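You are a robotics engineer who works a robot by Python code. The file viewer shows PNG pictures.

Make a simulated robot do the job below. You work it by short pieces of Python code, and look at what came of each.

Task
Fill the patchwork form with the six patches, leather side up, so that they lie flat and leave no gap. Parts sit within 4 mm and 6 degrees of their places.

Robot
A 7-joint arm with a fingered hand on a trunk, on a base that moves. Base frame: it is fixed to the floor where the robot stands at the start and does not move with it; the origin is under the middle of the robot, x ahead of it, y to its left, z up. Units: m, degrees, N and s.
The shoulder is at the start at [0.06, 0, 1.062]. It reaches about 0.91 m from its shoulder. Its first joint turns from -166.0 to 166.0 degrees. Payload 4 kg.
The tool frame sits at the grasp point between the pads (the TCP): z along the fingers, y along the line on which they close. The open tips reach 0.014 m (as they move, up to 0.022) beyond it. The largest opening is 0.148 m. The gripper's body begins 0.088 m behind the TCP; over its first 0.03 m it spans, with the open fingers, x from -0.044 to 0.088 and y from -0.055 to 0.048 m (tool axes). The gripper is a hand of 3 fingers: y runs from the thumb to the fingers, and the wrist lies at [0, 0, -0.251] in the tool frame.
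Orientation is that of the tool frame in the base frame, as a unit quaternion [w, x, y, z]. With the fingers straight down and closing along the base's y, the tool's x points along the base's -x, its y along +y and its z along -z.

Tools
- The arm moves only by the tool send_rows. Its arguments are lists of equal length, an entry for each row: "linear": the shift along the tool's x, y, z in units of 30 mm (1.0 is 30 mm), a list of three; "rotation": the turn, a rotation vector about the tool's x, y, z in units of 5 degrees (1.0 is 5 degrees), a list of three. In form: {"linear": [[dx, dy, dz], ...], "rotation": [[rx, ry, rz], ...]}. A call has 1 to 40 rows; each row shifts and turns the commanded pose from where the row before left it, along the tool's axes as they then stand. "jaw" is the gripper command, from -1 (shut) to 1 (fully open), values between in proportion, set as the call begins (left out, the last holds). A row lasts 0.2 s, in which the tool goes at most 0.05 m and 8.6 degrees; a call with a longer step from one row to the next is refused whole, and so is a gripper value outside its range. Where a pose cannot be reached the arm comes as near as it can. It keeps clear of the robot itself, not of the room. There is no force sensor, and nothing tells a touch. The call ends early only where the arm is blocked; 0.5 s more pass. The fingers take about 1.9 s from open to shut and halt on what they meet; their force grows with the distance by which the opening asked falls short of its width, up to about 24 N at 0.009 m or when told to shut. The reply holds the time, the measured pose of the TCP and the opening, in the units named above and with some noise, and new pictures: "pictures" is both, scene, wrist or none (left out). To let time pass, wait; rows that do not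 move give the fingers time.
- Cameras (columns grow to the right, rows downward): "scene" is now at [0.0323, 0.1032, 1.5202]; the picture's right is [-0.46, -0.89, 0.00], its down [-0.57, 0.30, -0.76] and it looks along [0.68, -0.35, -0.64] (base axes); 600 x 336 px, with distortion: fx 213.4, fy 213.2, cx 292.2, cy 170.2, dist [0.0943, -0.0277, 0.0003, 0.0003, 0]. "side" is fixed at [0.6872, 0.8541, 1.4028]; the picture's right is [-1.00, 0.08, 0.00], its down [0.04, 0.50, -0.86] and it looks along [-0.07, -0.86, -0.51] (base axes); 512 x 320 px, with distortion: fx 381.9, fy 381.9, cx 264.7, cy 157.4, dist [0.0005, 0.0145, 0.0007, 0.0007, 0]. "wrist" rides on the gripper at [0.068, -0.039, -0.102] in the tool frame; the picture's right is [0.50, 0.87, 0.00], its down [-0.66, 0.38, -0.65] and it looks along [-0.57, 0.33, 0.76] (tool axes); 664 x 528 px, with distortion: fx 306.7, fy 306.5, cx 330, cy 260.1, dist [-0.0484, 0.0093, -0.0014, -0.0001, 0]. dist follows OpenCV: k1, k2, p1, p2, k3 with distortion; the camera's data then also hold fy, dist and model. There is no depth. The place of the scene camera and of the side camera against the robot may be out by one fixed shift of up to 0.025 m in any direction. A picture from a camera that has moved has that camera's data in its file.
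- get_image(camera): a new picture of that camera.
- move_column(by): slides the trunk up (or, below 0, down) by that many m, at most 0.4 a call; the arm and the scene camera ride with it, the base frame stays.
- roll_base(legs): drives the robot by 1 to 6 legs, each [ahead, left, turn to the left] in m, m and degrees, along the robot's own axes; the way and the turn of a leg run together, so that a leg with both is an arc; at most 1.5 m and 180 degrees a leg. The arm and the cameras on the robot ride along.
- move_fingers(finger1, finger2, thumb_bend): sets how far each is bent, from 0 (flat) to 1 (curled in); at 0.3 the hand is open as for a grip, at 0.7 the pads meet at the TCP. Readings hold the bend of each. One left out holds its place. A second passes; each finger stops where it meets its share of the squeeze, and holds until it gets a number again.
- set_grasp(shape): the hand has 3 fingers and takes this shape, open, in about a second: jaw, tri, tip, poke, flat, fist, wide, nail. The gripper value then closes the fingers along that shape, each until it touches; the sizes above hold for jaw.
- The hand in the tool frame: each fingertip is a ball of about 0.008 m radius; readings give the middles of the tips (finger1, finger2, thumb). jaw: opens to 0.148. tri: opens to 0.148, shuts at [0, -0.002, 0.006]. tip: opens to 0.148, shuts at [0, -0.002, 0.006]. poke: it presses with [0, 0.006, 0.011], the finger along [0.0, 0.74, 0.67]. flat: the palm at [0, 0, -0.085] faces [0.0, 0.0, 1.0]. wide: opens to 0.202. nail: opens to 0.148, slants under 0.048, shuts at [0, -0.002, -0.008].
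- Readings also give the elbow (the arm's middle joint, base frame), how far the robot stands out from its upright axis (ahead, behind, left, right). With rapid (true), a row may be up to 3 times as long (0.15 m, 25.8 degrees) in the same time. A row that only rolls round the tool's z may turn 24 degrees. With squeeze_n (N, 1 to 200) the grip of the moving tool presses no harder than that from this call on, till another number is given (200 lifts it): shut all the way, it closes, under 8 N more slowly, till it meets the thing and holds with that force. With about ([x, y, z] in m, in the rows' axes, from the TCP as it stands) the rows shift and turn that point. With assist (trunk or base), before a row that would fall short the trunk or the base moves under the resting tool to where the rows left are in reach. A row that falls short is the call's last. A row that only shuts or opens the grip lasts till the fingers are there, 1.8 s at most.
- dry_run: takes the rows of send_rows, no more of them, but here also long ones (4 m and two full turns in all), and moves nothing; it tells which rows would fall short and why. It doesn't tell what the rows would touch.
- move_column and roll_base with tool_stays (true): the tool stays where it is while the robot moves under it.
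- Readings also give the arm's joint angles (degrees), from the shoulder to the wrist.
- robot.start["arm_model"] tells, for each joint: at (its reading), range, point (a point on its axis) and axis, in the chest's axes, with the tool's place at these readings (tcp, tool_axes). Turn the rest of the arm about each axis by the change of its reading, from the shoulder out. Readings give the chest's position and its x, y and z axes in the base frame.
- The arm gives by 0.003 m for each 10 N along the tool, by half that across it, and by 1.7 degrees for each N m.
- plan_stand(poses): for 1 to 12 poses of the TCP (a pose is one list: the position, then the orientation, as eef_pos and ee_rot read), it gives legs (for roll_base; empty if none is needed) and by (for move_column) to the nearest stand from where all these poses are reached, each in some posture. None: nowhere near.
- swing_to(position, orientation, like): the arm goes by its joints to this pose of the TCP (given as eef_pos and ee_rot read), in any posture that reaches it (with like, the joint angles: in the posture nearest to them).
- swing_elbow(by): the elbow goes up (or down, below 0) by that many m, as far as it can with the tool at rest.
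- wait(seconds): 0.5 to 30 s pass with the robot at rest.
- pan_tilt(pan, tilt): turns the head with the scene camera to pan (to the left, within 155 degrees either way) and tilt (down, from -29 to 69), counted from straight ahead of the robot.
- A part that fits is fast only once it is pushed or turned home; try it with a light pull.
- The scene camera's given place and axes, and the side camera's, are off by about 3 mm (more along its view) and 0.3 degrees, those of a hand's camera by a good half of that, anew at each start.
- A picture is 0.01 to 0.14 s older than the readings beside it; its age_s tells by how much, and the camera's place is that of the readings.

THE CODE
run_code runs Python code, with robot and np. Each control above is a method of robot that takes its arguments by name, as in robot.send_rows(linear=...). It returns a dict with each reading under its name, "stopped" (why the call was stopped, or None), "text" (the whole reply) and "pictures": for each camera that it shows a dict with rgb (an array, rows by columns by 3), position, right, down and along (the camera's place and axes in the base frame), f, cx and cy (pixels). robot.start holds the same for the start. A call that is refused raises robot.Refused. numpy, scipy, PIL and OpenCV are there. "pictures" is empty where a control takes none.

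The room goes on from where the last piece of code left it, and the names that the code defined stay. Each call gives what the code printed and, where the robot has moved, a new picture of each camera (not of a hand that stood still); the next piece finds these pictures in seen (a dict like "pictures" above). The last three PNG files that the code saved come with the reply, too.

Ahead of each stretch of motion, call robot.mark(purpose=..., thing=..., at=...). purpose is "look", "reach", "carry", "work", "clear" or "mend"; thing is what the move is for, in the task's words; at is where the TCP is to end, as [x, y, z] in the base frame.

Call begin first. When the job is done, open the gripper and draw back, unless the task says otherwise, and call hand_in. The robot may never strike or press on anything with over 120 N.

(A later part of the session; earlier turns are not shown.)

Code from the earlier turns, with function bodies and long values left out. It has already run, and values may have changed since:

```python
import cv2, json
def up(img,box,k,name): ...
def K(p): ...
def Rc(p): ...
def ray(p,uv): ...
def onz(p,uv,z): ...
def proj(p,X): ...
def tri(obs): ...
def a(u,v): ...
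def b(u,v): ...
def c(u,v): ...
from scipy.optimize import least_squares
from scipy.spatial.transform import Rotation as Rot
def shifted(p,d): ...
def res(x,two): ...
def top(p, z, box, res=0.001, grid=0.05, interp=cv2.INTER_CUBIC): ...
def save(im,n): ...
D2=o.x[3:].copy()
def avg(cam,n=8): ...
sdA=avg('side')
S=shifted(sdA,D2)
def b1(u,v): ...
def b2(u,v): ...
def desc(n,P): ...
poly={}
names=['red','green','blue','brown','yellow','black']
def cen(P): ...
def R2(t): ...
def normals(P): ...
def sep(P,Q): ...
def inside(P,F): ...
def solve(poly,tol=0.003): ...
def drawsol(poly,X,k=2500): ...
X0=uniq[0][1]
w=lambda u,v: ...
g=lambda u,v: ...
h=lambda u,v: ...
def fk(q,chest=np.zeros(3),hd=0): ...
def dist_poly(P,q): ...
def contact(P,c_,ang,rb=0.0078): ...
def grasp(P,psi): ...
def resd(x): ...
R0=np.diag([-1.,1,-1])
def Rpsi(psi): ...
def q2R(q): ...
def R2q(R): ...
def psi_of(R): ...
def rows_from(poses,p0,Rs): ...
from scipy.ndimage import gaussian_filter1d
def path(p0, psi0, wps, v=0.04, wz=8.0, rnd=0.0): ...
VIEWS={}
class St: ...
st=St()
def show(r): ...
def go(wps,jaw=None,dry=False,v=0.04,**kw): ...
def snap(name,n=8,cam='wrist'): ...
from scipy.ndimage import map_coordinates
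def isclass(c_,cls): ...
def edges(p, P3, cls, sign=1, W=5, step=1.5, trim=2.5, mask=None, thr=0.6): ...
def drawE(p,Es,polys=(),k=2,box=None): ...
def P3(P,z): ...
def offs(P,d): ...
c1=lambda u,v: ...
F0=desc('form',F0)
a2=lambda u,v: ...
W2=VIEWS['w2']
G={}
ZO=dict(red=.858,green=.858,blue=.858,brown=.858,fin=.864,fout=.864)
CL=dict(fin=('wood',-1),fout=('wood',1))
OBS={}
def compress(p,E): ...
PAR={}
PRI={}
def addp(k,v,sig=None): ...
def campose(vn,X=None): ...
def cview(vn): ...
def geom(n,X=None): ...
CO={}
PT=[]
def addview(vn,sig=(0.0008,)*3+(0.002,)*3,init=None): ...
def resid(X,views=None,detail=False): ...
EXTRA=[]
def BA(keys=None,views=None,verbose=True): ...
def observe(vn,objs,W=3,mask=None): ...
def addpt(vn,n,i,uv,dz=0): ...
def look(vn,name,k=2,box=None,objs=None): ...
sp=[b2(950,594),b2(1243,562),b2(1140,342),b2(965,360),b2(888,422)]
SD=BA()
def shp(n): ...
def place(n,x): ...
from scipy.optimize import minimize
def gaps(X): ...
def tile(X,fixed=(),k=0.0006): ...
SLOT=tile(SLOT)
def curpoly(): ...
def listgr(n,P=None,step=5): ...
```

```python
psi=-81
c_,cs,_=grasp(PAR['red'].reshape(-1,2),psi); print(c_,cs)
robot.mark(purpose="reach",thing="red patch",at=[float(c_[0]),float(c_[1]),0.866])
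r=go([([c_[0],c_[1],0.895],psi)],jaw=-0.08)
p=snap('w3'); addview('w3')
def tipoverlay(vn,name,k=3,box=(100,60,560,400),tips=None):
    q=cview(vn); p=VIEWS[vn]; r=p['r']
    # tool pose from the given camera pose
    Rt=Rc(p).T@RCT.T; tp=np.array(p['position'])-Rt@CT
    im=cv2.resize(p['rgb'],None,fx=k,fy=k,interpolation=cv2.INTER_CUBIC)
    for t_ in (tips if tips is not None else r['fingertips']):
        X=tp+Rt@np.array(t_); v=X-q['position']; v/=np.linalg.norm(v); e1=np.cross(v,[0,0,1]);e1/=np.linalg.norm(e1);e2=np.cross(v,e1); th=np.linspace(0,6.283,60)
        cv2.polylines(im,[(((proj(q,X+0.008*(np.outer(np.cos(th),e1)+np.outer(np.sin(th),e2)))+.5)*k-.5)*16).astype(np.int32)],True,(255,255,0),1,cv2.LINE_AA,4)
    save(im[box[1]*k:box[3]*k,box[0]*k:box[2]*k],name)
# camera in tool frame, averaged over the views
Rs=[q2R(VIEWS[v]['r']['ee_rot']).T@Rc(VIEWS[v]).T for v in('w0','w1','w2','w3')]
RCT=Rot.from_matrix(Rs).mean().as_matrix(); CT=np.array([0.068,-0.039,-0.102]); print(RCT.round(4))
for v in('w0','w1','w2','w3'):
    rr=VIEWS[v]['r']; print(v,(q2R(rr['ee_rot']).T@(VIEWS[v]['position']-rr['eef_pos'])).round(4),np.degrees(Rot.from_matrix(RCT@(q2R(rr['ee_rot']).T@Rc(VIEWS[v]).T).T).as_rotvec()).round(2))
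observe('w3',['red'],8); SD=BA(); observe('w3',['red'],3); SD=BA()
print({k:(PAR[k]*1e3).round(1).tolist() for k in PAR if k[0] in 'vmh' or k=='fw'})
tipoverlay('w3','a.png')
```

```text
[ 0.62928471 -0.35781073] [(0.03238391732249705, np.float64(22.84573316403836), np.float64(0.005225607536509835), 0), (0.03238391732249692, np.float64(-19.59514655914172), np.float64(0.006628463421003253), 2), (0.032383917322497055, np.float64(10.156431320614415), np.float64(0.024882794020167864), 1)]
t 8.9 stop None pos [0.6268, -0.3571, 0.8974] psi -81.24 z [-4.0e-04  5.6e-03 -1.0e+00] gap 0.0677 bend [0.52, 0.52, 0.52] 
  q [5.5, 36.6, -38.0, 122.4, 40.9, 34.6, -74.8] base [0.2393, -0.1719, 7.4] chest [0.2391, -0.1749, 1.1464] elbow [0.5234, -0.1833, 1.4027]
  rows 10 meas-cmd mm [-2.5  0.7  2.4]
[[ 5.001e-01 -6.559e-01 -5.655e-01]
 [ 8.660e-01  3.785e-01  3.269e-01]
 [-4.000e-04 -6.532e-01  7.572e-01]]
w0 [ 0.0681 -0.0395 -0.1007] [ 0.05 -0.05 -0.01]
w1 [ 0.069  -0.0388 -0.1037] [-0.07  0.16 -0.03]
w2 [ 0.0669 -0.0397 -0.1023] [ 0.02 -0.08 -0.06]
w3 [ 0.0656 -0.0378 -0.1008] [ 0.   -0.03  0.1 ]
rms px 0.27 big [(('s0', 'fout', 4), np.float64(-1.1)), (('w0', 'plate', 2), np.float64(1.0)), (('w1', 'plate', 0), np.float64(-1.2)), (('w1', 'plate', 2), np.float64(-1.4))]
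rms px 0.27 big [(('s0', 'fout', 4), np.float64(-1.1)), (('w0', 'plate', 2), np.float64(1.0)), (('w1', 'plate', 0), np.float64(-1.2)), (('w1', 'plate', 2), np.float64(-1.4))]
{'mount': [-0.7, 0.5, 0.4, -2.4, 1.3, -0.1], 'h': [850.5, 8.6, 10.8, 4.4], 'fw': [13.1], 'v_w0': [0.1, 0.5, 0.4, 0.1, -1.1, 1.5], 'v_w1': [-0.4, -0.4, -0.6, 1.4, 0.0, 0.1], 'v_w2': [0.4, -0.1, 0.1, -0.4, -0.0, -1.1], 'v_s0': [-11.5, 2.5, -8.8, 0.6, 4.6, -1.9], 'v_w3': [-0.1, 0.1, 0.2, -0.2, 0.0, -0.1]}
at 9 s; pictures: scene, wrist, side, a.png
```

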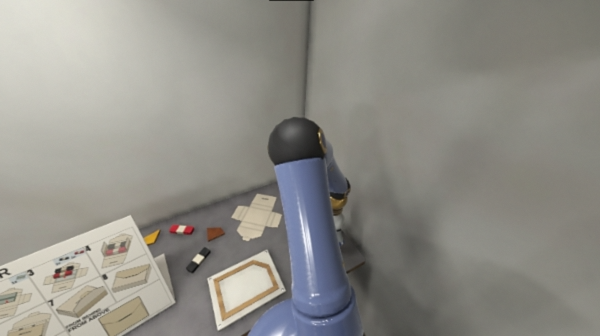

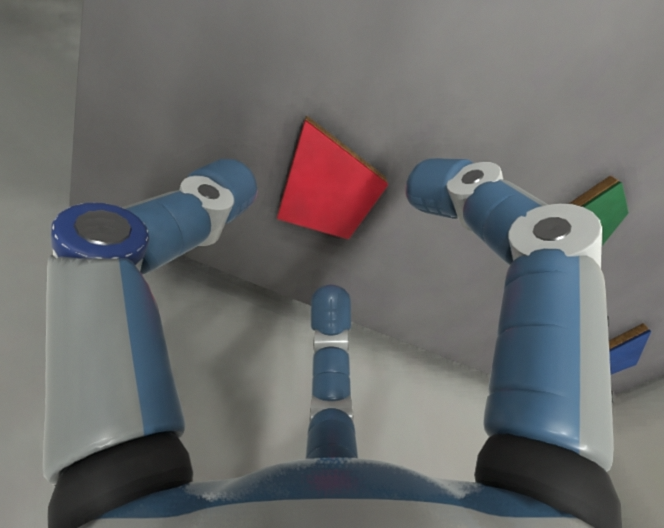

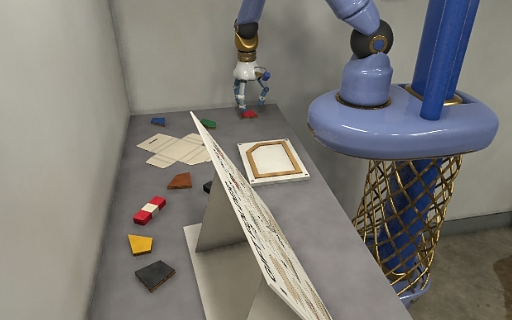

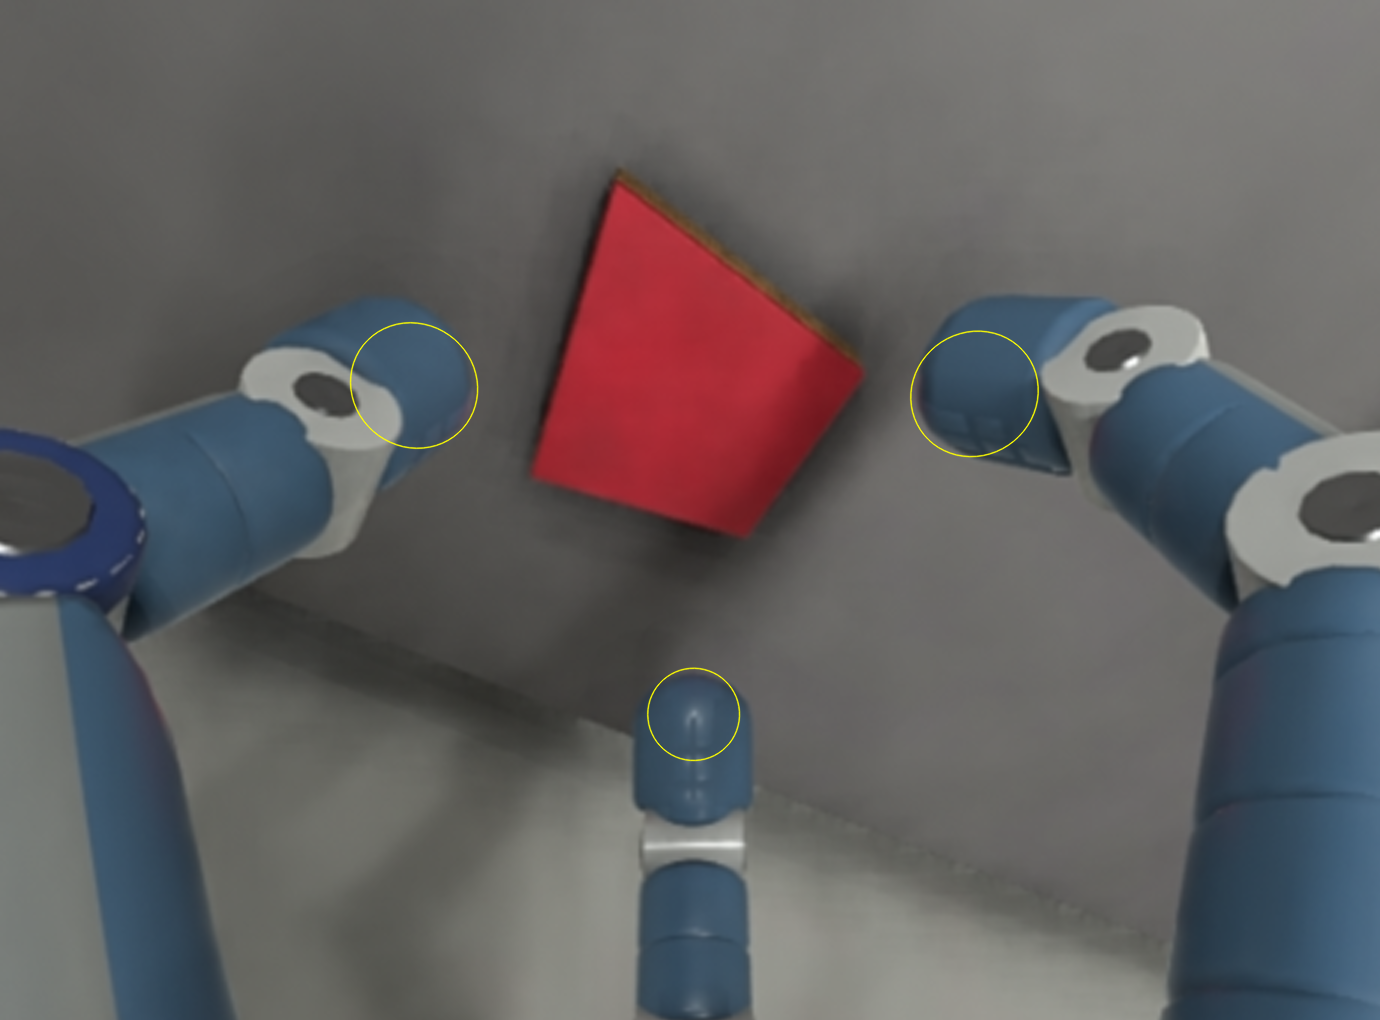

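```python
CT=np.array([0.0678,-0.0392,-0.102])
def toolpose(vn):
    p=VIEWS[vn]; d=PAR.get('v_'+vn,np.zeros(6)); Rt=Rot.from_rotvec(d[3:]).as_matrix()@Rc(p).T@RCT.T
    return np.array(p['position'])+d[:3]-Rt@CT,Rt
observe('w3',['green','blue'],4); SD=BA()
for v in('w0','w1','w2','w3'):
    tp,Rt=toolpose(v); print(v,tp.round(4),round(psi_of(Rt),2),Rt[:,2].round(4),VIEWS[v].get('cmd'))
def sideprof(vn,n,i,zs=np.arange(-0.003,0.016,0.0005),fr=(0.25,0.75)):
    q=cview(vn);Pp=geom(n);A,B=Pp[i],Pp[(i+1)%len(Pp)];out=[]
    for dz in zs:
        uv=proj(q,A+np.linspace(*fr,30)[:,None]*(B-A)-[0,0,dz]); out.append([map_coordinates(q['f32'][...,k],[uv[:,1],uv[:,0]],order=1).mean() for k in range(3)])
    return zs,np.array(out)
for a_ in [('w3','green',0),('w3','blue',0),('w1','green',0),('w1','brown',0)]:
    zs,o_=sideprof(*a_); print(a_,[(round(z*1e3,1),*np.round(c_).astype(int).tolist()) for z,c_ in zip(zs[4::2],o_[4::2])])
up(VIEWS['w3']['rgb'],(560,160,664,390),5,'a.png'); desc('red',PAR['red'].reshape(-1,2))
```

```text
rms px 0.27 big [(('s0', 'fout', 4), np.float64(-1.1)), (('w0', 'plate', 2), np.float64(1.0)), (('w1', 'plate', 0), np.float64(-1.2)), (('w1', 'plate', 2), np.float64(-1.4))]
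w0 [ 0.2121 -0.2549  1.1074] 0.09 [ 0.0021  0.0012 -1.    ] None
w1 [ 0.3843 -0.1468  0.9895] -30.02 [-0.0033  0.0027 -1.    ] (array([ 0.385, -0.15 ,  0.99 ]), -30)
w2 [ 0.6419 -0.2723  0.989 ] -22.68 [-0.0026  0.003  -1.    ] (array([ 0.6411, -0.2714,  0.9886]), np.float64(-22.597400419995303))
w3 [ 0.6285 -0.359   0.8962] -81.23 [-0.0015  0.0057 -1.    ] (array([ 0.62928471, -0.35781073,  0.895     ]), -81)
('w3', 'green', 0) [(np.float64(-1.0), 110, 136, 116), (np.float64(0.0), 101, 122, 106), (np.float64(1.0), 94, 106, 92), (np.float64(2.0), 110, 109, 94), (np.float64(3.0), 121, 111, 94), (np.float64(4.0), 116, 104, 88), (np.float64(5.0), 114, 102, 86), (np.float64(6.0), 109, 97, 81), (np.float64(7.0), 105, 94, 79), (np.float64(8.0), 99, 92, 81), (np.float64(9.0), 105, 102, 96), (np.float64(10.0), 106, 106, 103), (np.float64(11.0), 106, 106, 103), (np.float64(12.0), 107, 106, 104), (np.float64(13.0), 107, 106, 104), (np.float64(14.0), 106, 105, 103), (np.float64(15.0), 106, 105, 102)]
('w3', 'blue', 0) [(np.float64(-1.0), 82, 98, 126), (np.float64(0.0), 76, 89, 111), (np.float64(1.0), 73, 79, 90), (np.float64(2.0), 94, 90, 87), (np.float64(3.0), 111, 101, 87), (np.float64(4.0), 112, 100, 83), (np.float64(5.0), 112, 101, 84), (np.float64(6.0), 112, 103, 87), (np.float64(7.0), 111, 103, 89), (np.float64(8.0), 110, 105, 95), (np.float64(9.0), 116, 114, 109), (np.float64(10.0), 120, 121, 117), (np.float64(11.0), 123, 124, 121), (np.float64(12.0), 126, 128, 124), (np.float64(13.0), 129, 131, 128), (np.float64(14.0), 132, 134, 130), (np.float64(15.0), 134, 136, 132)]
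('w1', 'green', 0) [(np.float64(-1.0), 53, 97, 64), (np.float64(0.0), 46, 81, 50), (np.float64(1.0), 45, 67, 38), (np.float64(2.0), 50, 58, 31), (np.float64(3.0), 70, 66, 40), (np.float64(4.0), 79, 67, 42), (np.float64(5.0), 80, 62, 38), (np.float64(6.0), 76, 58, 37), (np.float64(7.0), 74, 58, 40), (np.float64(8.0), 78, 65, 52), (np.float64(9.0), 88, 79, 69), (np.float64(10.0), 102, 96, 90), (np.float64(11.0), 105, 101, 97), (np.float64(12.0), 106, 104, 101), (np.float64(13.0), 107, 105, 103), (np.float64(14.0), 108, 107, 104), (np.float64(15.0), 110, 108, 106)]
('w1', 'brown', 0) [(np.float64(-1.0), 122, 74, 48), (np.float64(0.0), 105, 63, 38), (np.float64(1.0), 85, 49, 25), (np.float64(2.0), 78, 47, 24), (np.float64(3.0), 82, 55, 32), (np.float64(4.0), 80, 56, 34), (np.float64(5.0), 74, 53, 32), (np.float64(6.0), 69, 51, 32), (np.float64(7.0), 70, 55, 39), (np.float64(8.0), 79, 67, 56), (np.float64(9.0), 96, 87, 80), (np.float64(10.0), 109, 103, 99), (np.float64(11.0), 114, 110, 107), (np.float64(12.0), 116, 113, 112), (np.float64(13.0), 118, 115, 114), (np.float64(14.0), 120, 118, 116), (np.float64(15.0), 122, 120, 119)]
red area 2063 c [ 0.6275 -0.3582]
   v [ 0.6463 -0.3353] ang 98.3 edge 50.0 dir -178.2
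   v [ 0.5964 -0.3369] ang 72.5 edge 53.3 dir -70.7
   v [ 0.614  -0.3872] ang 89.9 edge 41.5 dir 19.4
   v [ 0.6531 -0.3735] ang 99.2 edge 38.7 dir 100.1
at 9 s; pictures: a.png
```

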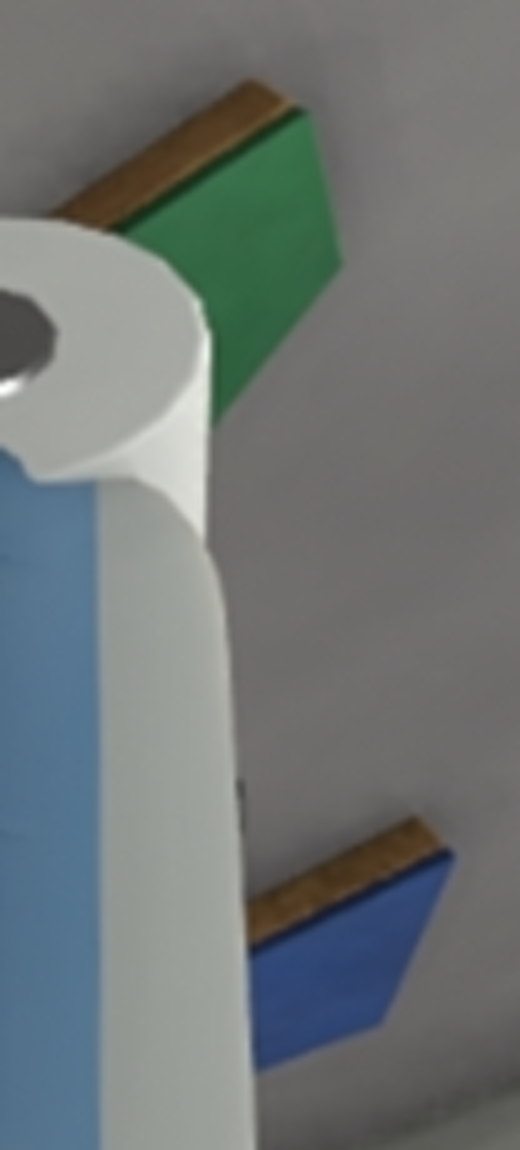

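```python
PRI['h']=(np.array([0.85,0.009,0.012,0.004]),np.array([0.001,0.0002,0.002,0.001])); SD=BA(); print(PAR['h'])
ZT=PAR['h'][:2].sum()
c_,cs,_=grasp(PAR['red'].reshape(-1,2),-81)
tp,Rt=toolpose('w3')
tgt=np.r_[c_,ZT+0.006+0.0015]
r=go([(st.p+tgt-tp,st.psi+(-81-psi_of(Rt)))],v=0.02)
p=snap('w4'); addview('w4'); observe('w4',['red','blue','green'],4); SD=BA(); tp,Rt=toolpose('w4'); print(tgt,tp,psi_of(Rt),Rt[:,2])
def grip(jaw,n=1,**kw):
    r=robot.send_rows(linear=[[0,0,0]]*n,rotation=[[0,0,0]]*n,jaw=float(jaw),**kw); show(r); print('  tips',r['fingertips']); return r
if np.linalg.norm(tp-tgt)<0.002:
    r=grip(-1,squeeze_n=6); p=snap('w5'); tipoverlay('w5','a.png')
```

```text
rms px 0.27 big [(('s0', 'fout', 4), np.float64(-1.1)), (('w0', 'plate', 2), np.float64(1.0)), (('w1', 'plate', 0), np.float64(-1.2)), (('w1', 'plate', 2), np.float64(-1.3))]
[0.85005654 0.00901059 0.01116646 0.00446807]
t 9.9 stop None pos [0.6287, -0.3564, 0.8664] psi -81.08 z [-0.002   0.0069 -1.    ] gap 0.0677 bend [0.52, 0.52, 0.52] 
  q [9.0, 40.2, -33.3, 122.2, 44.7, 30.7, -77.8] base [0.2393, -0.1719, 7.4] chest [0.2391, -0.1749, 1.1464] elbow [0.5394, -0.1938, 1.3834]
  rows 4 meas-cmd mm [-1.3  0.3  1. ]
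rms px 0.26 big [(('s0', 'fout', 4), np.float64(-1.1)), (('w0', 'plate', 2), np.float64(1.0)), (('w1', 'plate', 0), np.float64(-1.2)), (('w1', 'plate', 2), np.float64(-1.4))]
[ 0.62917577 -0.35787842  0.86656713] [ 0.62868179 -0.35756692  0.86630703] -81.07066281069159 [-0.00265377  0.00599092 -0.99997853]
t 11.4 stop None pos [0.6288, -0.3562, 0.8666] psi -81.08 z [-0.002   0.0069 -1.    ] gap 0.044 bend [0.59, 0.58, 0.58] 
  q [9.0, 40.2, -33.3, 122.2, 44.7, 30.6, -77.8] base [0.2393, -0.1719, 7.4] chest [0.2391, -0.1748, 1.1464] elbow [0.5365, -0.1954, 1.3814]
  tips [[0.0268, 0.0146, 0.0058], [-0.0255, 0.0148, 0.0057], [-0.0003, -0.0286, 0.0055]]
at 11 s; pictures: scene, wrist, side, a.png
```

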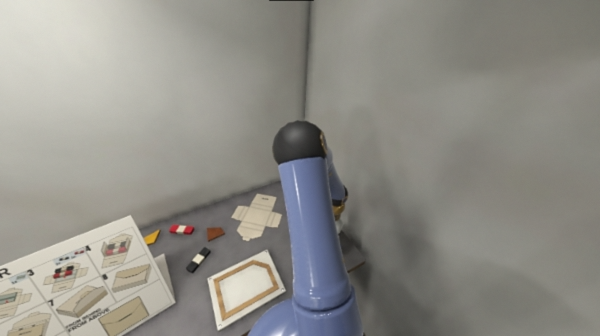

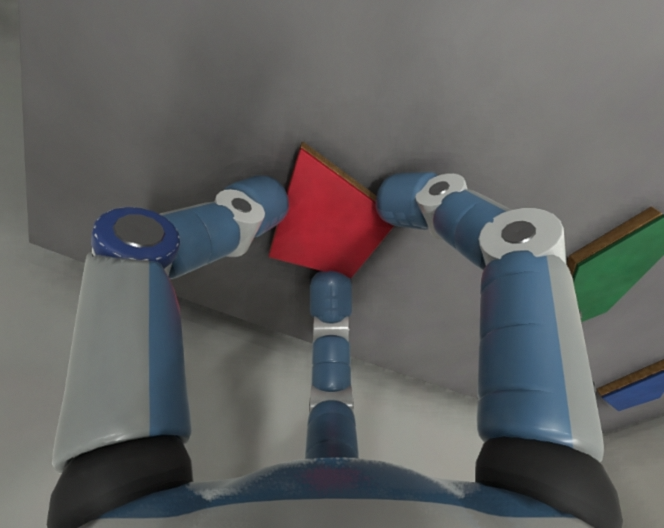

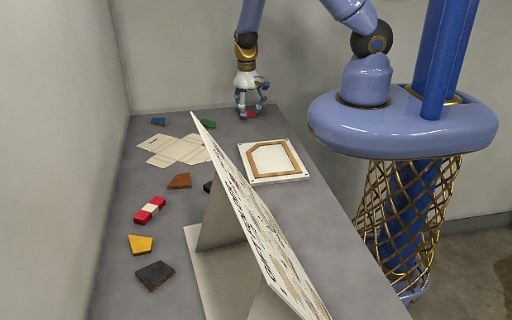

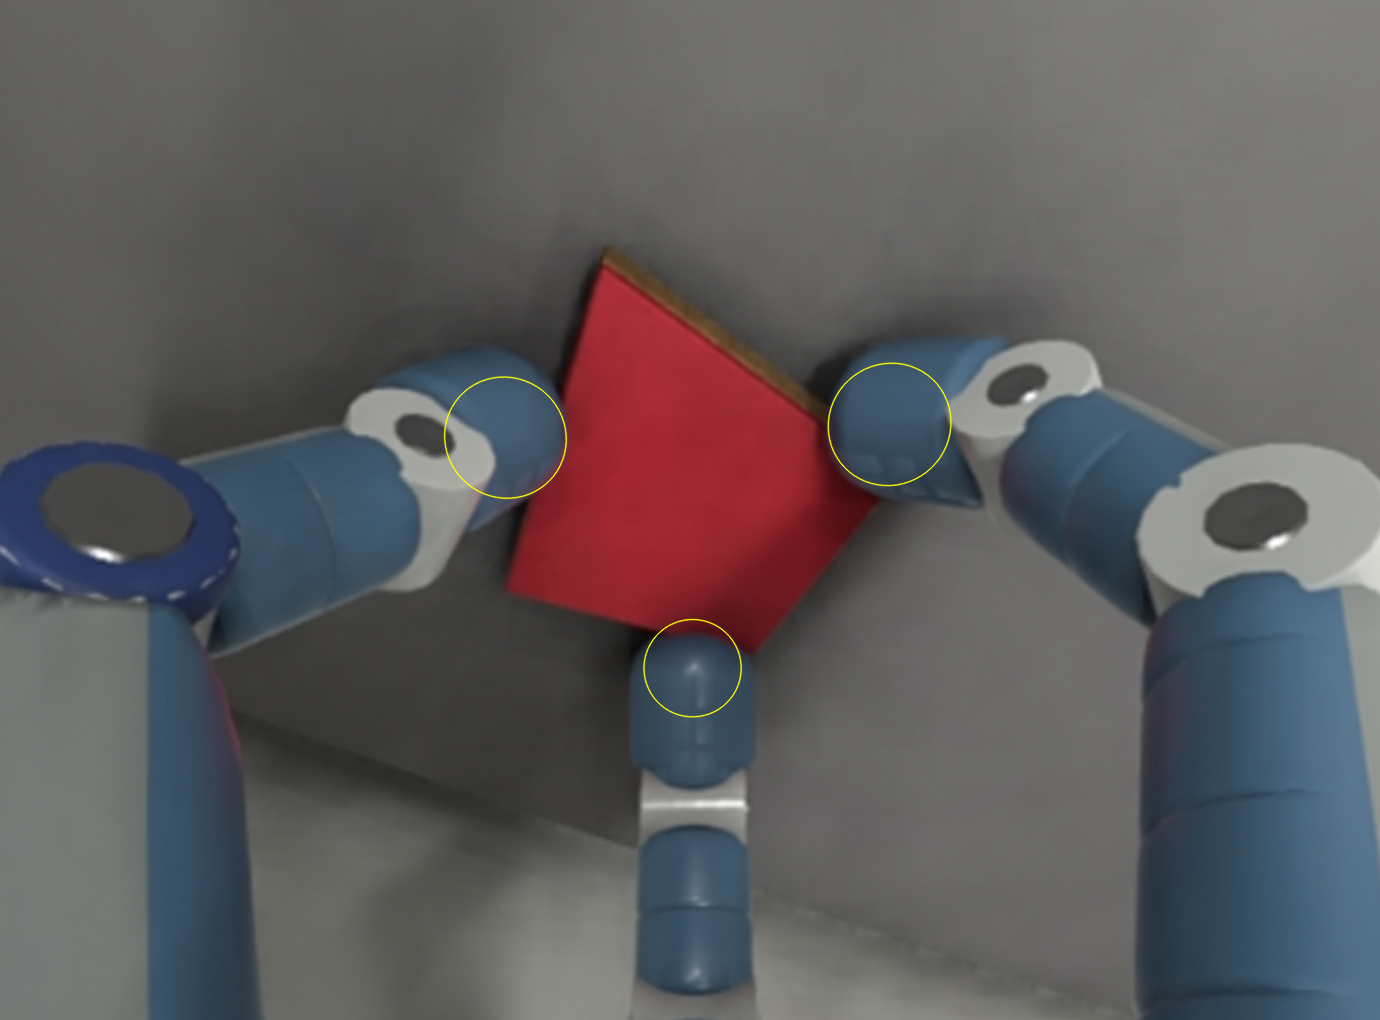

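```python
def tipmask(vn,rad=0.0115):
    q=cview(vn); tp,Rt=toolpose(vn); m=np.zeros(q['rgb'].shape[:2],np.uint8); th=np.linspace(0,6.283,30)
    for t_ in VIEWS[vn]['r']['fingertips']:
        t_=np.array(t_); d=np.r_[t_[:2],0]; d/=np.linalg.norm(d)
        chain=[t_+d*0.002,t_+d*0.015-[0,0,0.014],t_+d*0.026-[0,0,0.04],d*0.04-[0,0,0.085]]
        for A,B in zip(chain[:-1],chain[1:]):
            for f in np.linspace(0,1,6):
                X=tp+Rt@(A+(B-A)*f); v=X-q['position']; v/=np.linalg.norm(v); e1=np.cross(v,[0.01,0,1]);e1/=np.linalg.norm(e1);e2=np.cross(v,e1)
                Y=X+rad*(np.outer(np.cos(th),e1)+np.outer(np.sin(th),e2))
                if ((Y-q['position'])@q['along']).min()>0.012: cv2.fillPoly(m,[np.clip(proj(q,Y),-2000,2000).astype(np.int32)],1)
    m[455:]=1
    return m
def inst(n,vn,x,tilt=0.03):
    k=n+'@'+vn; addp(k,x,[0.02,0.02,0.2,0.02,tilt,tilt]); return k
def fit_inst(k,vn,Ws=(8,3)):
    m=tipmask(vn)
    for W in Ws: observe(vn,[k],W,m); SD=BA([k],[vn],verbose=False)
    print(k,{i:len(v) for i,v in OBS[vn,k].items()},'rms %.2f'%np.std([x for x,l in zip(*resid(PAR,[vn],True)) if l[1]==k]),'sd',SD[k].round(2))
def T_of(x):
    T=np.eye(4); T[:3,:3]=Rot.from_rotvec([x[4],x[5],0]).as_matrix()@Rot.from_euler('z',x[2]).as_matrix(); T[:3,3]=[x[0],x[1],x[3]]; return T
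def x_of(T):
    z=T[:3,2]; ax=np.cross([0,0,1],z); rv=ax/(np.linalg.norm(ax)+1e-12)*np.arccos(np.clip(z[2],-1,1)); M=Rot.from_rotvec(rv).as_matrix().T@T[:3,:3]
    return np.array([T[0,3],T[1,3],np.arctan2(M[1,0],M[0,0]),T[2,3],rv[0],rv[1]])
def Ttool(vn):
    tp,Rt=toolpose(vn); T=np.eye(4);T[:3,:3]=Rt;T[:3,3]=tp; return T
def inhand(k,vn):
    H=np.linalg.inv(Ttool(vn))@T_of(PAR[k]); T0=np.eye(4);T0[:3,:3]=R0; x=x_of(T0@H)
    print('  in hand: xy mm',(x[:2]*1e3).round(2),'yaw %.2f'%np.degrees(x[2]),'top below TCP mm %.2f'%(-x[3]*1e3),'tilt deg',np.degrees(x[4:]).round(2)); return H
addview('w5'); observe('w5',['blue','green'],4); BA(['v_w5'],['w5'])
k=inst('red','w5',np.r_[cen(PAR['red'].reshape(-1,2)),0,ZT,0,0]); fit_inst(k,'w5'); print(PAR[k]-PRI[k][0]); H=inhand(k,'w5')
robot.mark(purpose="carry",thing="red patch",at=[float(SLOT['red'][0]),float(SLOT['red'][1]),0.88])
r=go([(st.p+[0,0,0.012],st.psi,0.008),(st.p+[-0.005,0.015,0.04],st.psi-3,0.02)])
p=snap('w6'); addview('w6'); observe('w6',['blue','green'],4); BA(['v_w6'],['w6'])
k=inst('red','w6',x_of(Ttool('w6')@H)); fit_inst(k,'w6'); H=inhand(k,'w6'); look('w6','a.png',3,(200,100,460,340))
```

```text
rms px 0.21 big []
red@w5 {0: 56, 1: 45, 2: 31, 3: 45} rms 0.03 sd [ 0.15  0.26  3.09  0.46  6.82 12.6 ]
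[ 0.00066305  0.00010665 -0.00502894  0.00070449 -0.01063993 -0.00017657]
  in hand: xy mm [-0.49 -1.54] yaw 80.80 top below TCP mm 7.30 tilt deg [ 0.01 -1.  ]
t 12.9 stop None pos [0.6241, -0.3402, 0.9071] psi -83.68 z [-0.0033  0.0083 -1.    ] gap 0.0437 bend [0.58, 0.58, 0.59] 
  q [2.3, 34.0, -39.3, 124.8, 39.4, 34.5, -69.6] base [0.2393, -0.1719, 7.4] chest [0.2392, -0.1748, 1.1464] elbow [0.5126, -0.174, 1.4111]
  rows 6 meas-cmd mm [-0.9  1.5  1.7]
rms px 0.06 big []
red@w6 {0: 39, 1: 45, 2: 31, 3: 43} rms 0.21 sd [ 0.15  0.29  3.35  0.51  8.32 13.99]
  in hand: xy mm [-0.5  -1.31] yaw 80.35 top below TCP mm 7.95 tilt deg [ 0.86 -2.27]
at 13 s; pictures: scene, wrist, side, a.png
```

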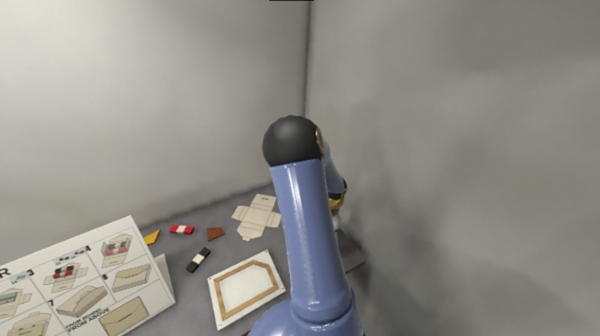

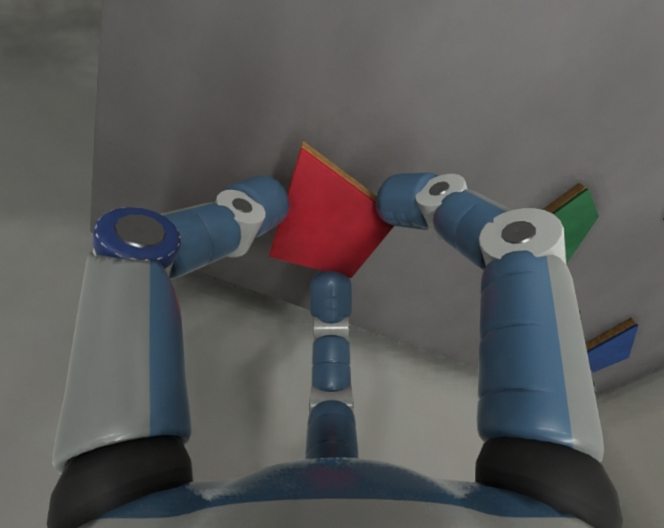

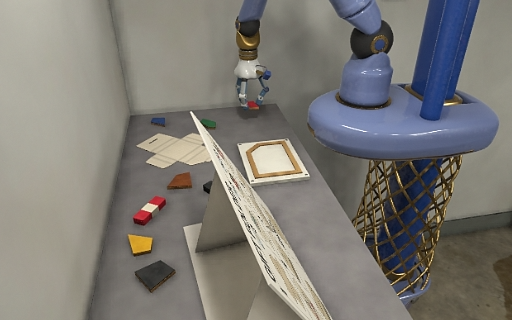

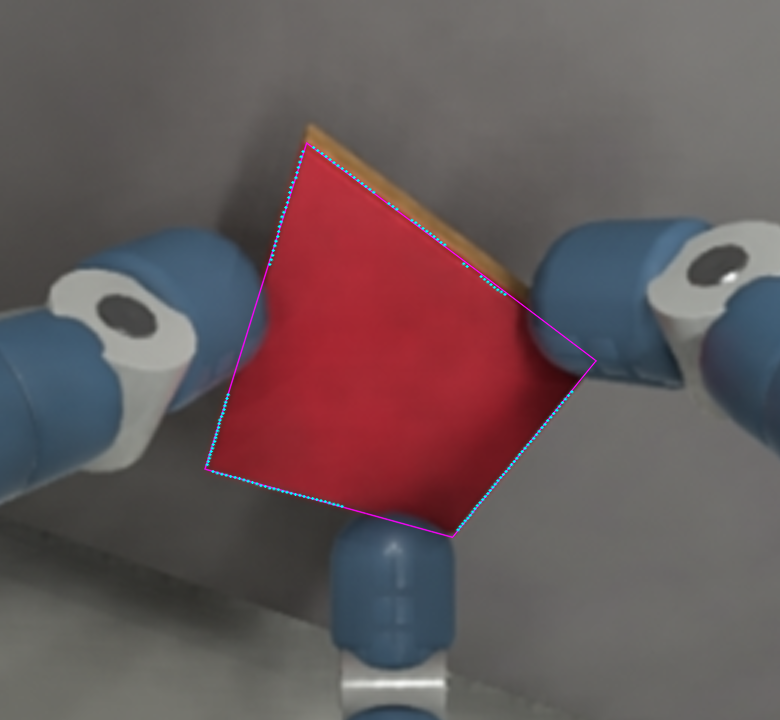

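```python
def hand_for(H,slot,ztop):
    # level tool pose that puts the held patch at slot (x,y,yaw) with its top's centre at ztop
    T0=np.eye(4);T0[:3,:3]=R0; x=x_of(T0@H); psi=slot[2]-x[2]
    psi=np.degrees(psi); psi=psi+360*np.round((hand_for.near-psi)/360)
    return np.r_[slot[:2]-R2(np.radians(psi))@x[:2],ztop-x[3]],psi
H=inhand('red@w5','w5'); hand_for.near=-180
ZF=PAR['h'][0]+PAR['h'][2]; TH=PAR['h'][1]
pp,ps=hand_for(H,SLOT['red'],ZF+TH+0.016); print(pp,ps)
wps=[((st.p+pp)/2+[0.015,0,0.015],(st.psi+ps)/2),(pp,ps)]
rr=go(wps,dry=True)
if 'every row is in reach' in rr['text']:
    r=go(wps); p=snap('w7'); addview('w7')
    m=tipmask('w7'); observe('w7',['fin','fout','plate'],6,m); BA(['v_w7'],['w7'])
    k=inst('red','w7',x_of(Ttool('w7')@H),0.01); fit_inst(k,'w7'); H7=inhand(k,'w7'); look('w7','a.png',2)
```

```text
in hand: xy mm [-0.49 -1.54] yaw 80.80 top below TCP mm 7.30 tilt deg [ 0.01 -1.  ]
[0.54820894 0.00845311 0.89369933] -182.9455699674244
15 every row is in reach
fingertips at the last pose, as now bent (base frame): [[0.572, -0.008, 0.89], [0.521, -0.005, 0.891], [0.549, 0.037, 0.89]]
t 16.4 stop None pos [0.5487, 0.0087, 0.8957] psi 177.14 z [-0.0019  0.002  -1.    ] gap 0.0146 bend [0.66, 0.65, 0.66] 
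  q [-79.3, 39.4, -58.4, 138.0, 63.7, 37.3, 70.0] base [0.2393, -0.172, 7.4] chest [0.2394, -0.1736, 1.1458] elbow [0.3431, 0.0592, 1.3942]
  rows 15 meas-cmd mm [0.5 0.2 2. ]
rms px 1.18 big [(('w7', 'plate', 1), np.float64(-1.6)), (('w7', 'plate', 1), np.float64(-1.4)), (('w7', 'plate', 2), np.float64(1.5)), (('w7', 'plate', 2), np.float64(5.4))]
numpy/_core/_methods.py:222: RuntimeWarning: Degrees of freedom <= 0 for slice
  ret = _var(a, axis=axis, dtype=dtype, out=out, ddof=ddof,
numpy/_core/_methods.py:180: RuntimeWarning: invalid value encountered in divide
  arrmean = um.true_divide(arrmean, div, out=arrmean,
numpy/_core/_methods.py:214: RuntimeWarning: invalid value encountered in scalar divide
  ret = ret.dtype.type(ret / rcount)
red@w7 {} rms nan sd [ 20.    20.   196.12  20.    10.    10.  ]
  in hand: xy mm [-0.49 -1.54] yaw 80.80 top below TCP mm 7.30 tilt deg [ 0.01 -1.  ]
at 17 s; pictures: scene, wrist, side, a.png
```

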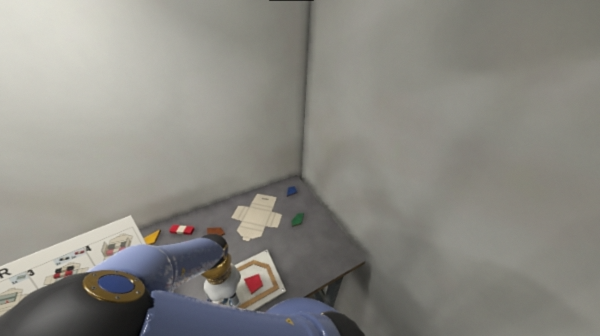

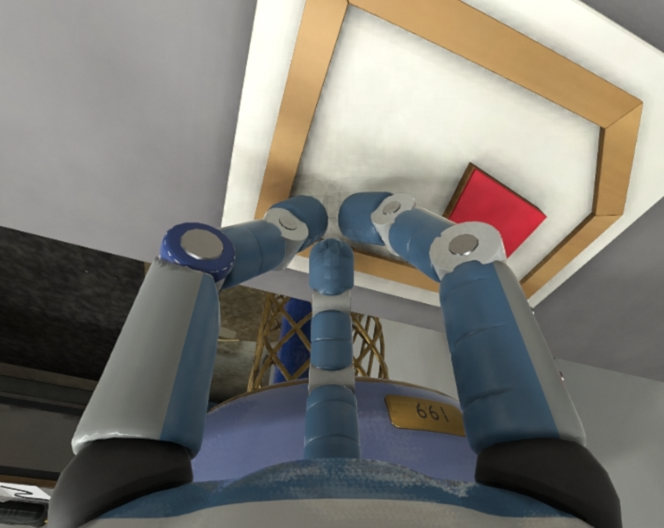

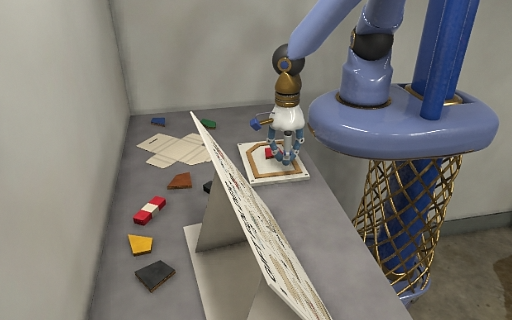

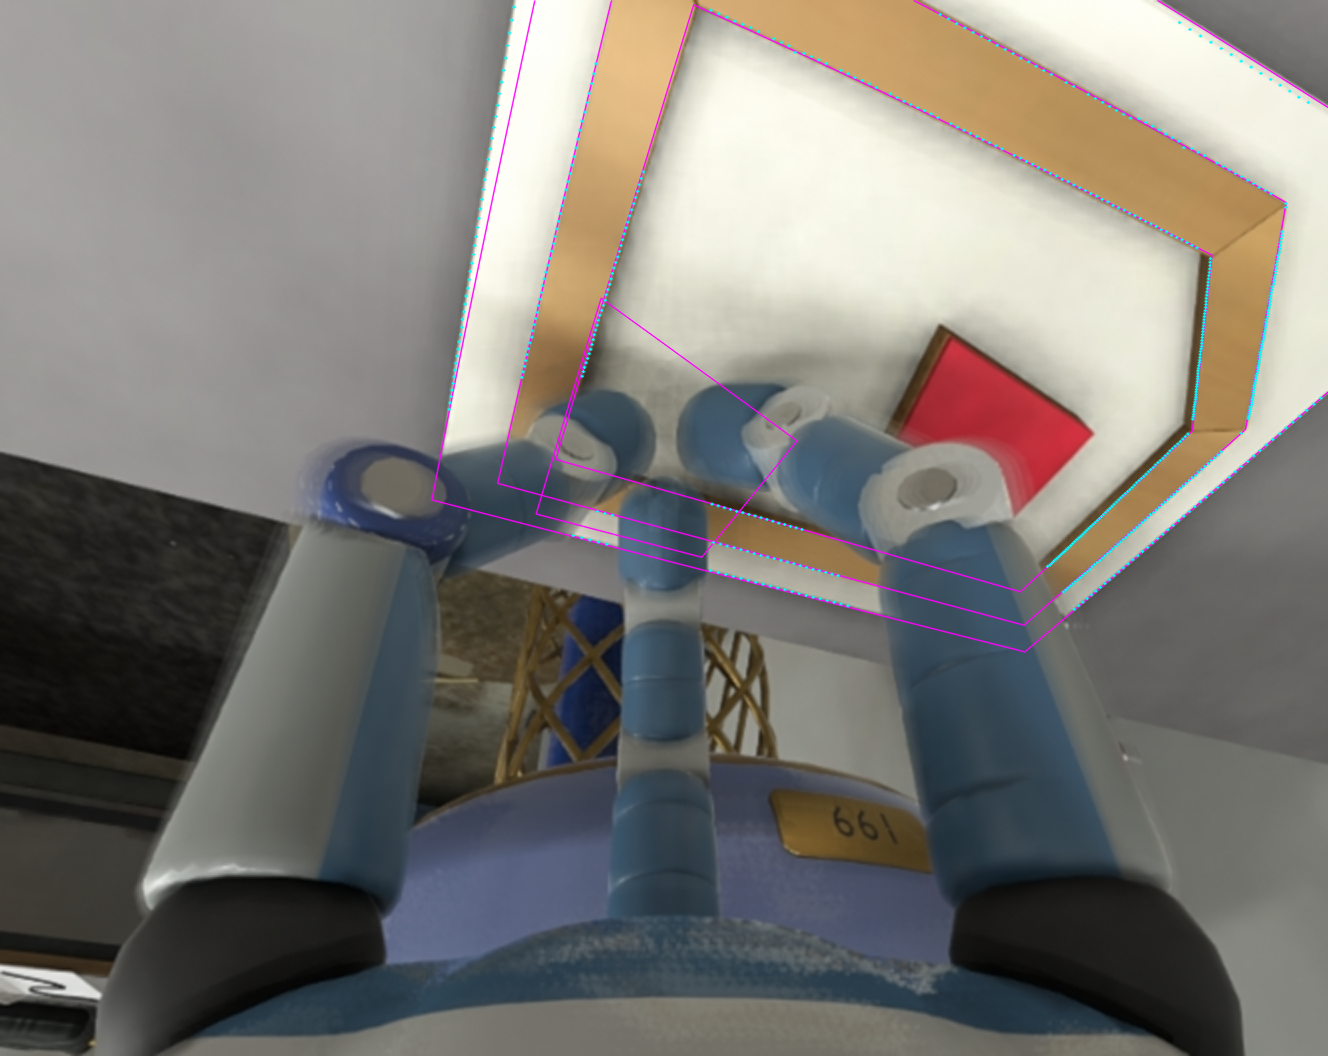

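```python
bx=(250,130,420,300)
A_=cv2.resize(VIEWS['w5']['rgb'][bx[1]:bx[3],bx[0]:bx[2]],None,fx=4,fy=4,interpolation=cv2.INTER_CUBIC);B_=cv2.resize(VIEWS['w6']['rgb'][bx[1]:bx[3],bx[0]:bx[2]],None,fx=4,fy=4,interpolation=cv2.INTER_CUBIC)
save(np.hstack([A_,B_]),'a.png')
for i in range(4):
    a5,a6=OBS['w5','red@w5'][i],OBS['w6','red@w6'][i]; m=a5.mean(0); d=np.linalg.svd(a5-m)[2][0]; n=np.array([d[1],-d[0]]); n*=np.sign(n@(m-[325,215]))
    t=(a6-m)@d; e=(a6-m)@n; print(i,'outward shift px',np.polyval(np.polyfit(t,e,1),[t.min(),t.max()]).round(2),m.round(0),d.round(2))
for kk in [('w7','red@w7')]: OBS.pop(kk);CO.pop(kk)
PAR.pop('red@w7');PRI.pop('red@w7')
p=snap('w7')
q=cview('w7'); pts=onz(q,[[949/2,339/2],[1093/2,433/2]],ZF+TH); print(pts,np.linalg.norm(pts[0]-pts[1]))
save(top(q,ZF+TH,(0.5,0.66,-0.15,0.07),0.0002,0.02),'b.png')
```

```text
0 outward shift px [0.38 2.67] [338. 176.] [-0.81 -0.59]
1 outward shift px [-0.84 -0.39] [283. 206.] [-0.29  0.96]
2 outward shift px [-0.5  -0.11] [292. 263.] [0.97 0.25]
3 outward shift px [-0.08  0.28] [372. 252.] [ 0.63 -0.78]
[[ 0.59396896 -0.0361665   0.87039556]
 [ 0.59270691 -0.08614009  0.87039556]] 0.049989527728027554
at 17 s; pictures: a.png, b.png
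```

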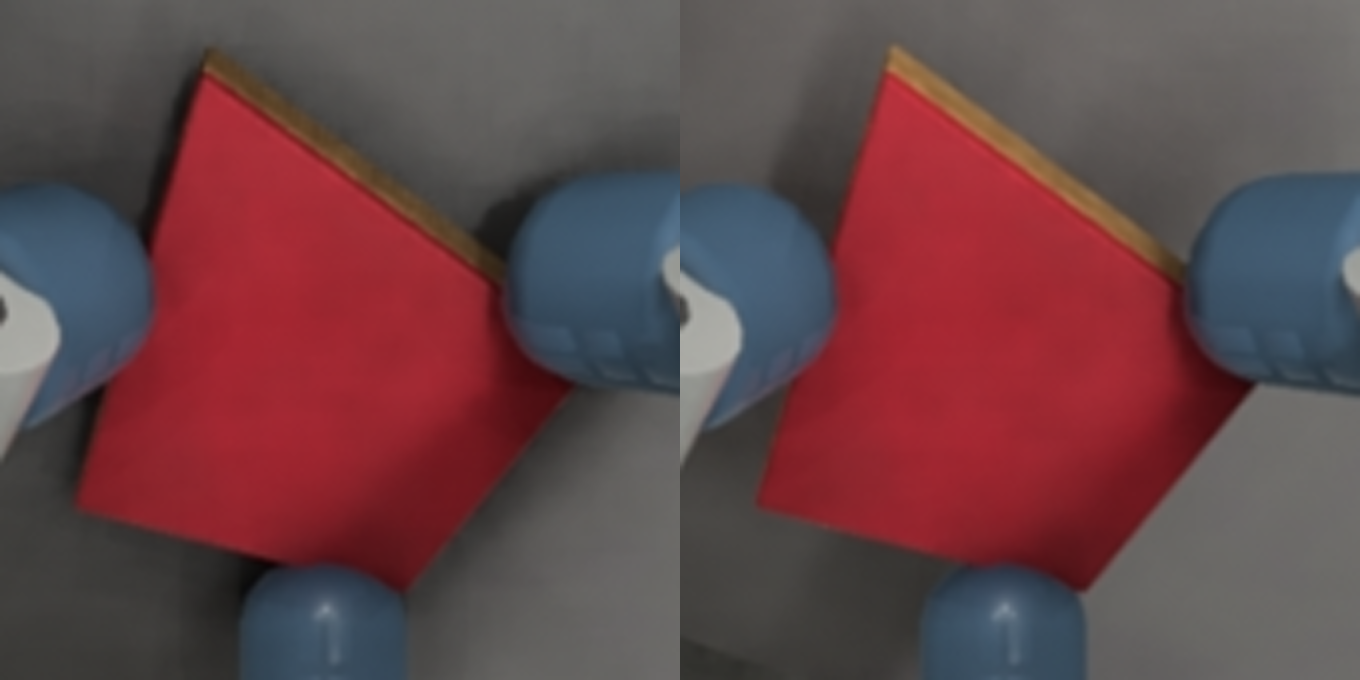

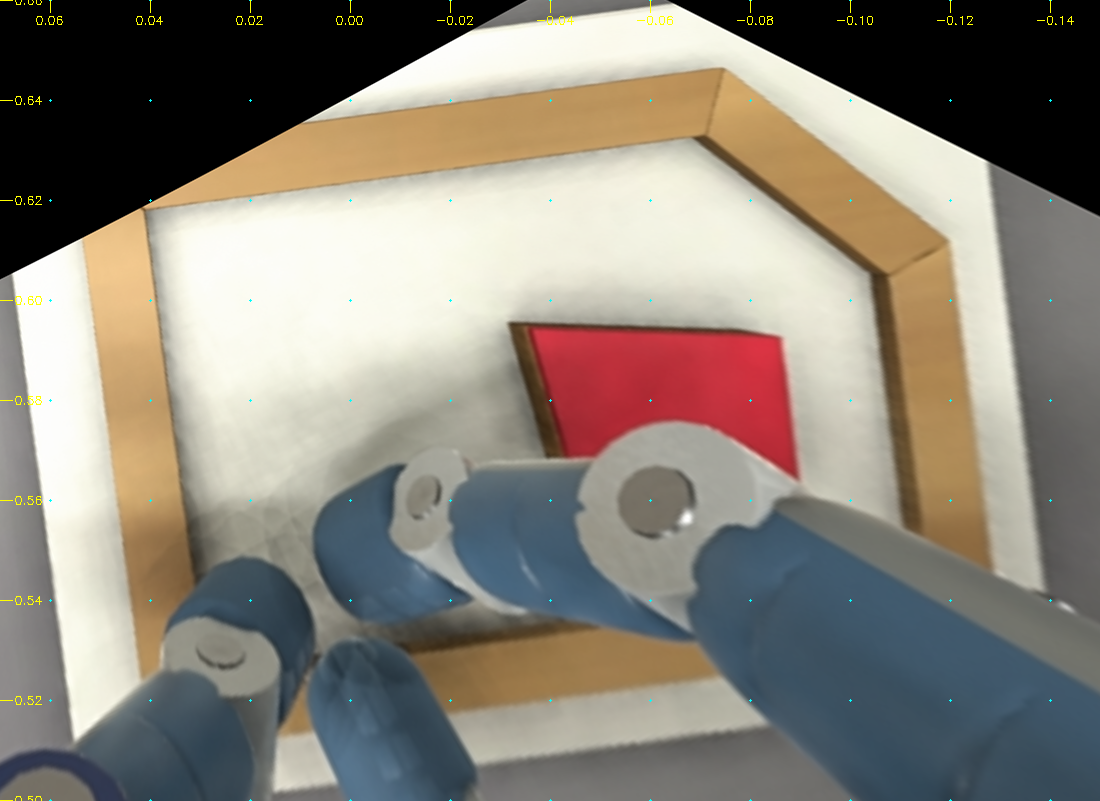

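```python
m=tipmask('w7'); observe('w7',['fin','fout'],3,m); observe('w7',['plate'],10,m)
for kk in list(CO):
    if kk[1]=='plate' and kk[0] in('w0','w1','s0'): CO[kk]=[(i,q_,w_*0.4) for i,q_,w_ in CO[kk]]
P_=shp('red'); t_=np.radians(-93.3); c0=np.array([0.5927,-0.0861])-R2(t_)@P_[0]
addp('red@f1',[c0[0],c0[1],t_],[0.02,0.02,0.2]); observe('w7',['red@f1'],4,m)
CO.pop(('w6','red@w6'));CO.pop(('w5','red@w5'))
def active(): 
    ks=['mount','h','fw']
    for (v,n),L in CO.items():
        if L:
            for k in ('v_'+v,n,n.split('@')[0]):
                if k in PAR and k not in ks: ks.append(k)
    return ks
SD=BA(active()); print({k:(PAR[k]*1e3).round(1).tolist() for k in ('mount','h','fw','v_w7','red@f1')},SD['h'],SD['mount'])
desc('fin',PAR['fin'].reshape(-1,2)); desc('plate',PAR['plate'].reshape(-1,2))
ZF=PAR['h'][0]+PAR['h'][2]; TH=PAR['h'][1]
Pr=geom('red@f1')[:,:2]; listgr('red',Pr,2)
```

```text
rms px 0.33 big [(('s0', 'fout', 4), np.float64(-1.2)), (('w1', 'plate', 0), np.float64(-1.1)), (('w1', 'plate', 2), np.float64(-3.3)), (('w1', 'plate', 2), np.float64(-2.3))]
{'mount': [-0.7, -0.3, 1.2, -2.0, -0.0, -0.5], 'h': [850.5, 9.0, 11.1, 4.5], 'fw': [13.2], 'v_w7': [0.0, 0.4, -0.9, 1.0, -0.7, 0.7], 'red@f1': [571.2, -65.9, -1630.5]} [0.84617184 0.19166365 0.39768908 0.15919598] [0.44802177 0.69806711 0.75840701 1.3609312  1.34041128 1.48457245]
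fin area 14283 c [ 0.5831 -0.0491]
   v [0.6178 0.04  ] ang 90.0 edge 98.5 dir -172.5
   v [0.5202 0.0271] ang 89.9 edge 150.9 dir -82.4
   v [ 0.5402 -0.1224] ang 90.2 edge 64.4 dir 7.4
   v [ 0.604  -0.1142] ang 135.0 edge 47.9 dir 52.4
   v [ 0.6332 -0.0763] ang 134.9 edge 117.3 dir 97.6
plate area 32472 c [ 0.5786 -0.0413]
   v [ 0.5157 -0.1554] ang 90.0 edge 154.0 dir 7.6
   v [ 0.6684 -0.135 ] ang 90.5 edge 209.2 dir 97.1
   v [0.6425 0.0727] ang 89.7 edge 155.9 dir -172.6
   v [0.4879 0.0526] ang 89.8 edge 209.8 dir -82.4
   58 [ 1.2 -2. ] r 32.7 mis [-12, 18, 30] corner [11, 19, 2] edge [2, 1, 0]
   60 [ 0.8 -2.2] r 32.5 mis [-14, 16, 28] corner [10, 20, 3] edge [2, 1, 0]
   62 [ 0.4 -2.5] r 32.3 mis [-16, 14, 26] corner [9, 22, 4] edge [2, 1, 0]
   64 [ 0.  -2.7] r 32.2 mis [-18, 12, 24] corner [8, 24, 5] edge [2, 1, 0]
   66 [-0.3 -3. ] r 32.2 mis [-20, 10, 22] corner [6, 25, 6] edge [2, 1, 0]
   68 [-0.7 -3.2] r 32.1 mis [-22, 8, 20] corner [5, 26, 6] edge [2, 1, 0]
   70 [-1.1 -3.5] r 32.1 mis [-24, 6, 18] corner [4, 25, 7] edge [2, 1, 0]
   72 [-1.5 -3.8] r 32.2 mis [-26, 4, 16] corner [3, 23, 8] edge [2, 1, 0]
   102 [-2.7 -1.7] r 33.2 mis [25, -26, -14] corner [3, 6, 23] edge [3, 1, 0]
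   104 [-2.5 -1.2] r 33.2 mis [23, -28, -16] corner [5, 5, 21] edge [3, 1, 0]
   106 [-2.2 -0.6] r 33.3 mis [21, -30, -18] corner [6, 5, 20] edge [3, 1, 0]
   108 [-2. -0.] r 33.5 mis [19, -32, -20] corner [7, 4, 18] edge [3, 1, 0]
   110 [-1.7  0.5] r 33.7 mis [17, -34, -22] corner [9, 3, 16] edge [3, 1, 0]
   112 [-1.5  1.1] r 33.9 mis [15, -36, -24] corner [10, 2, 14] edge [3, 1, 0]
at 17 s; pictures: none, as the robot has not moved
```

```python
psi=-135.5
c_,cs,_=grasp(Pr,psi); print(c_)
robot.mark(purpose="mend",thing="red patch",at=[float(c_[0]),float(c_[1]),0.8755])
def step_to(tgt,psi,vn,level=0.0):
    tp,Rt=toolpose(vn); dpsi=(psi-psi_of(Rt)+180)%360-180
    return st.p+np.array(tgt)-tp, st.psi+dpsi
r=go([step_to(np.r_[c_,0.893],psi,'w7')],jaw=-0.13)
def view(vn,objs,Ws=(6,3),free=()):
    snap(vn); addview(vn,(0.0015,)*3+(0.002,)*3); m=tipmask(vn)
    for W in Ws: observe(vn,objs,W,m); SD=BA(['v_'+vn]+list(free),[vn] if not free else None,verbose=W==Ws[-1])
    tp,Rt=toolpose(vn); print(vn,'tool',tp.round(4),'psi %.2f'%psi_of(Rt),'z',Rt[:,2].round(4),'corr',(PAR['v_'+vn]*1e3).round(1),{n:{i:len(v) for i,v in OBS[vn,n].items()} for n in objs})
view('w8',['fin','fout','plate','red@f1'],free=['red@f1'])
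SD=BA(active()); print({k:(PAR[k]*1e3).round(1).tolist() for k in ('mount','h','fw','v_w8','red@f1')}); look('w8','a.png',2)
```

```text
[ 0.56878777 -0.06689629]
t 18.8 stop None pos [0.5692, -0.0653, 0.8911] psi -135.84 z [-0.0064  0.0104 -0.9999] gap 0.0653 bend [0.53, 0.53, 0.52] 
  q [-57.3, 33.2, -49.4, 141.0, 59.3, 29.5, 10.3] base [0.2393, -0.1719, 7.4] chest [0.2394, -0.1737, 1.1459] elbow [0.4127, 0.0049, 1.4178]
  rows 9 meas-cmd mm [-1.5  2.   0.8]
rms px 0.33 big [(('s0', 'fout', 4), np.float64(-1.2)), (('w1', 'plate', 0), np.float64(-1.1)), (('w1', 'plate', 2), np.float64(-3.3)), (('w1', 'plate', 2), np.float64(-2.3)), (('w8', 'plate', 1), np.float64(1.1))]
w8 tool [ 0.5685 -0.0678  0.8911] psi -135.75 z [-0.0071  0.007  -0.9999] corr [ 0.3  1.3 -0.8  1.8  0.9  0.7] {'fin': {1: 48, 2: 40, 3: 39, 4: 38}, 'fout': {1: 58, 2: 48, 3: 44, 4: 34}, 'plate': {0: 28, 1: 24, 3: 56}, 'red@f1': {0: 67, 1: 56, 2: 52, 3: 49}}
rms px 0.32 big [(('s0', 'fout', 4), np.float64(-1.2)), (('w1', 'plate', 0), np.float64(-1.1)), (('w1', 'plate', 2), np.float64(-3.4)), (('w1', 'plate', 2), np.float64(-2.3)), (('w7', 'plate', 1), np.float64(-0.9))]
{'mount': [-0.8, -0.4, 1.3, -2.0, 0.1, -0.4], 'h': [850.6, 9.0, 11.1, 4.5], 'fw': [13.3], 'v_w8': [0.3, 1.2, -0.7, 1.1, 0.7, 0.0], 'red@f1': [571.2, -66.0, -1629.1]}
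at 19 s; pictures: scene, wrist, side, a.png
```

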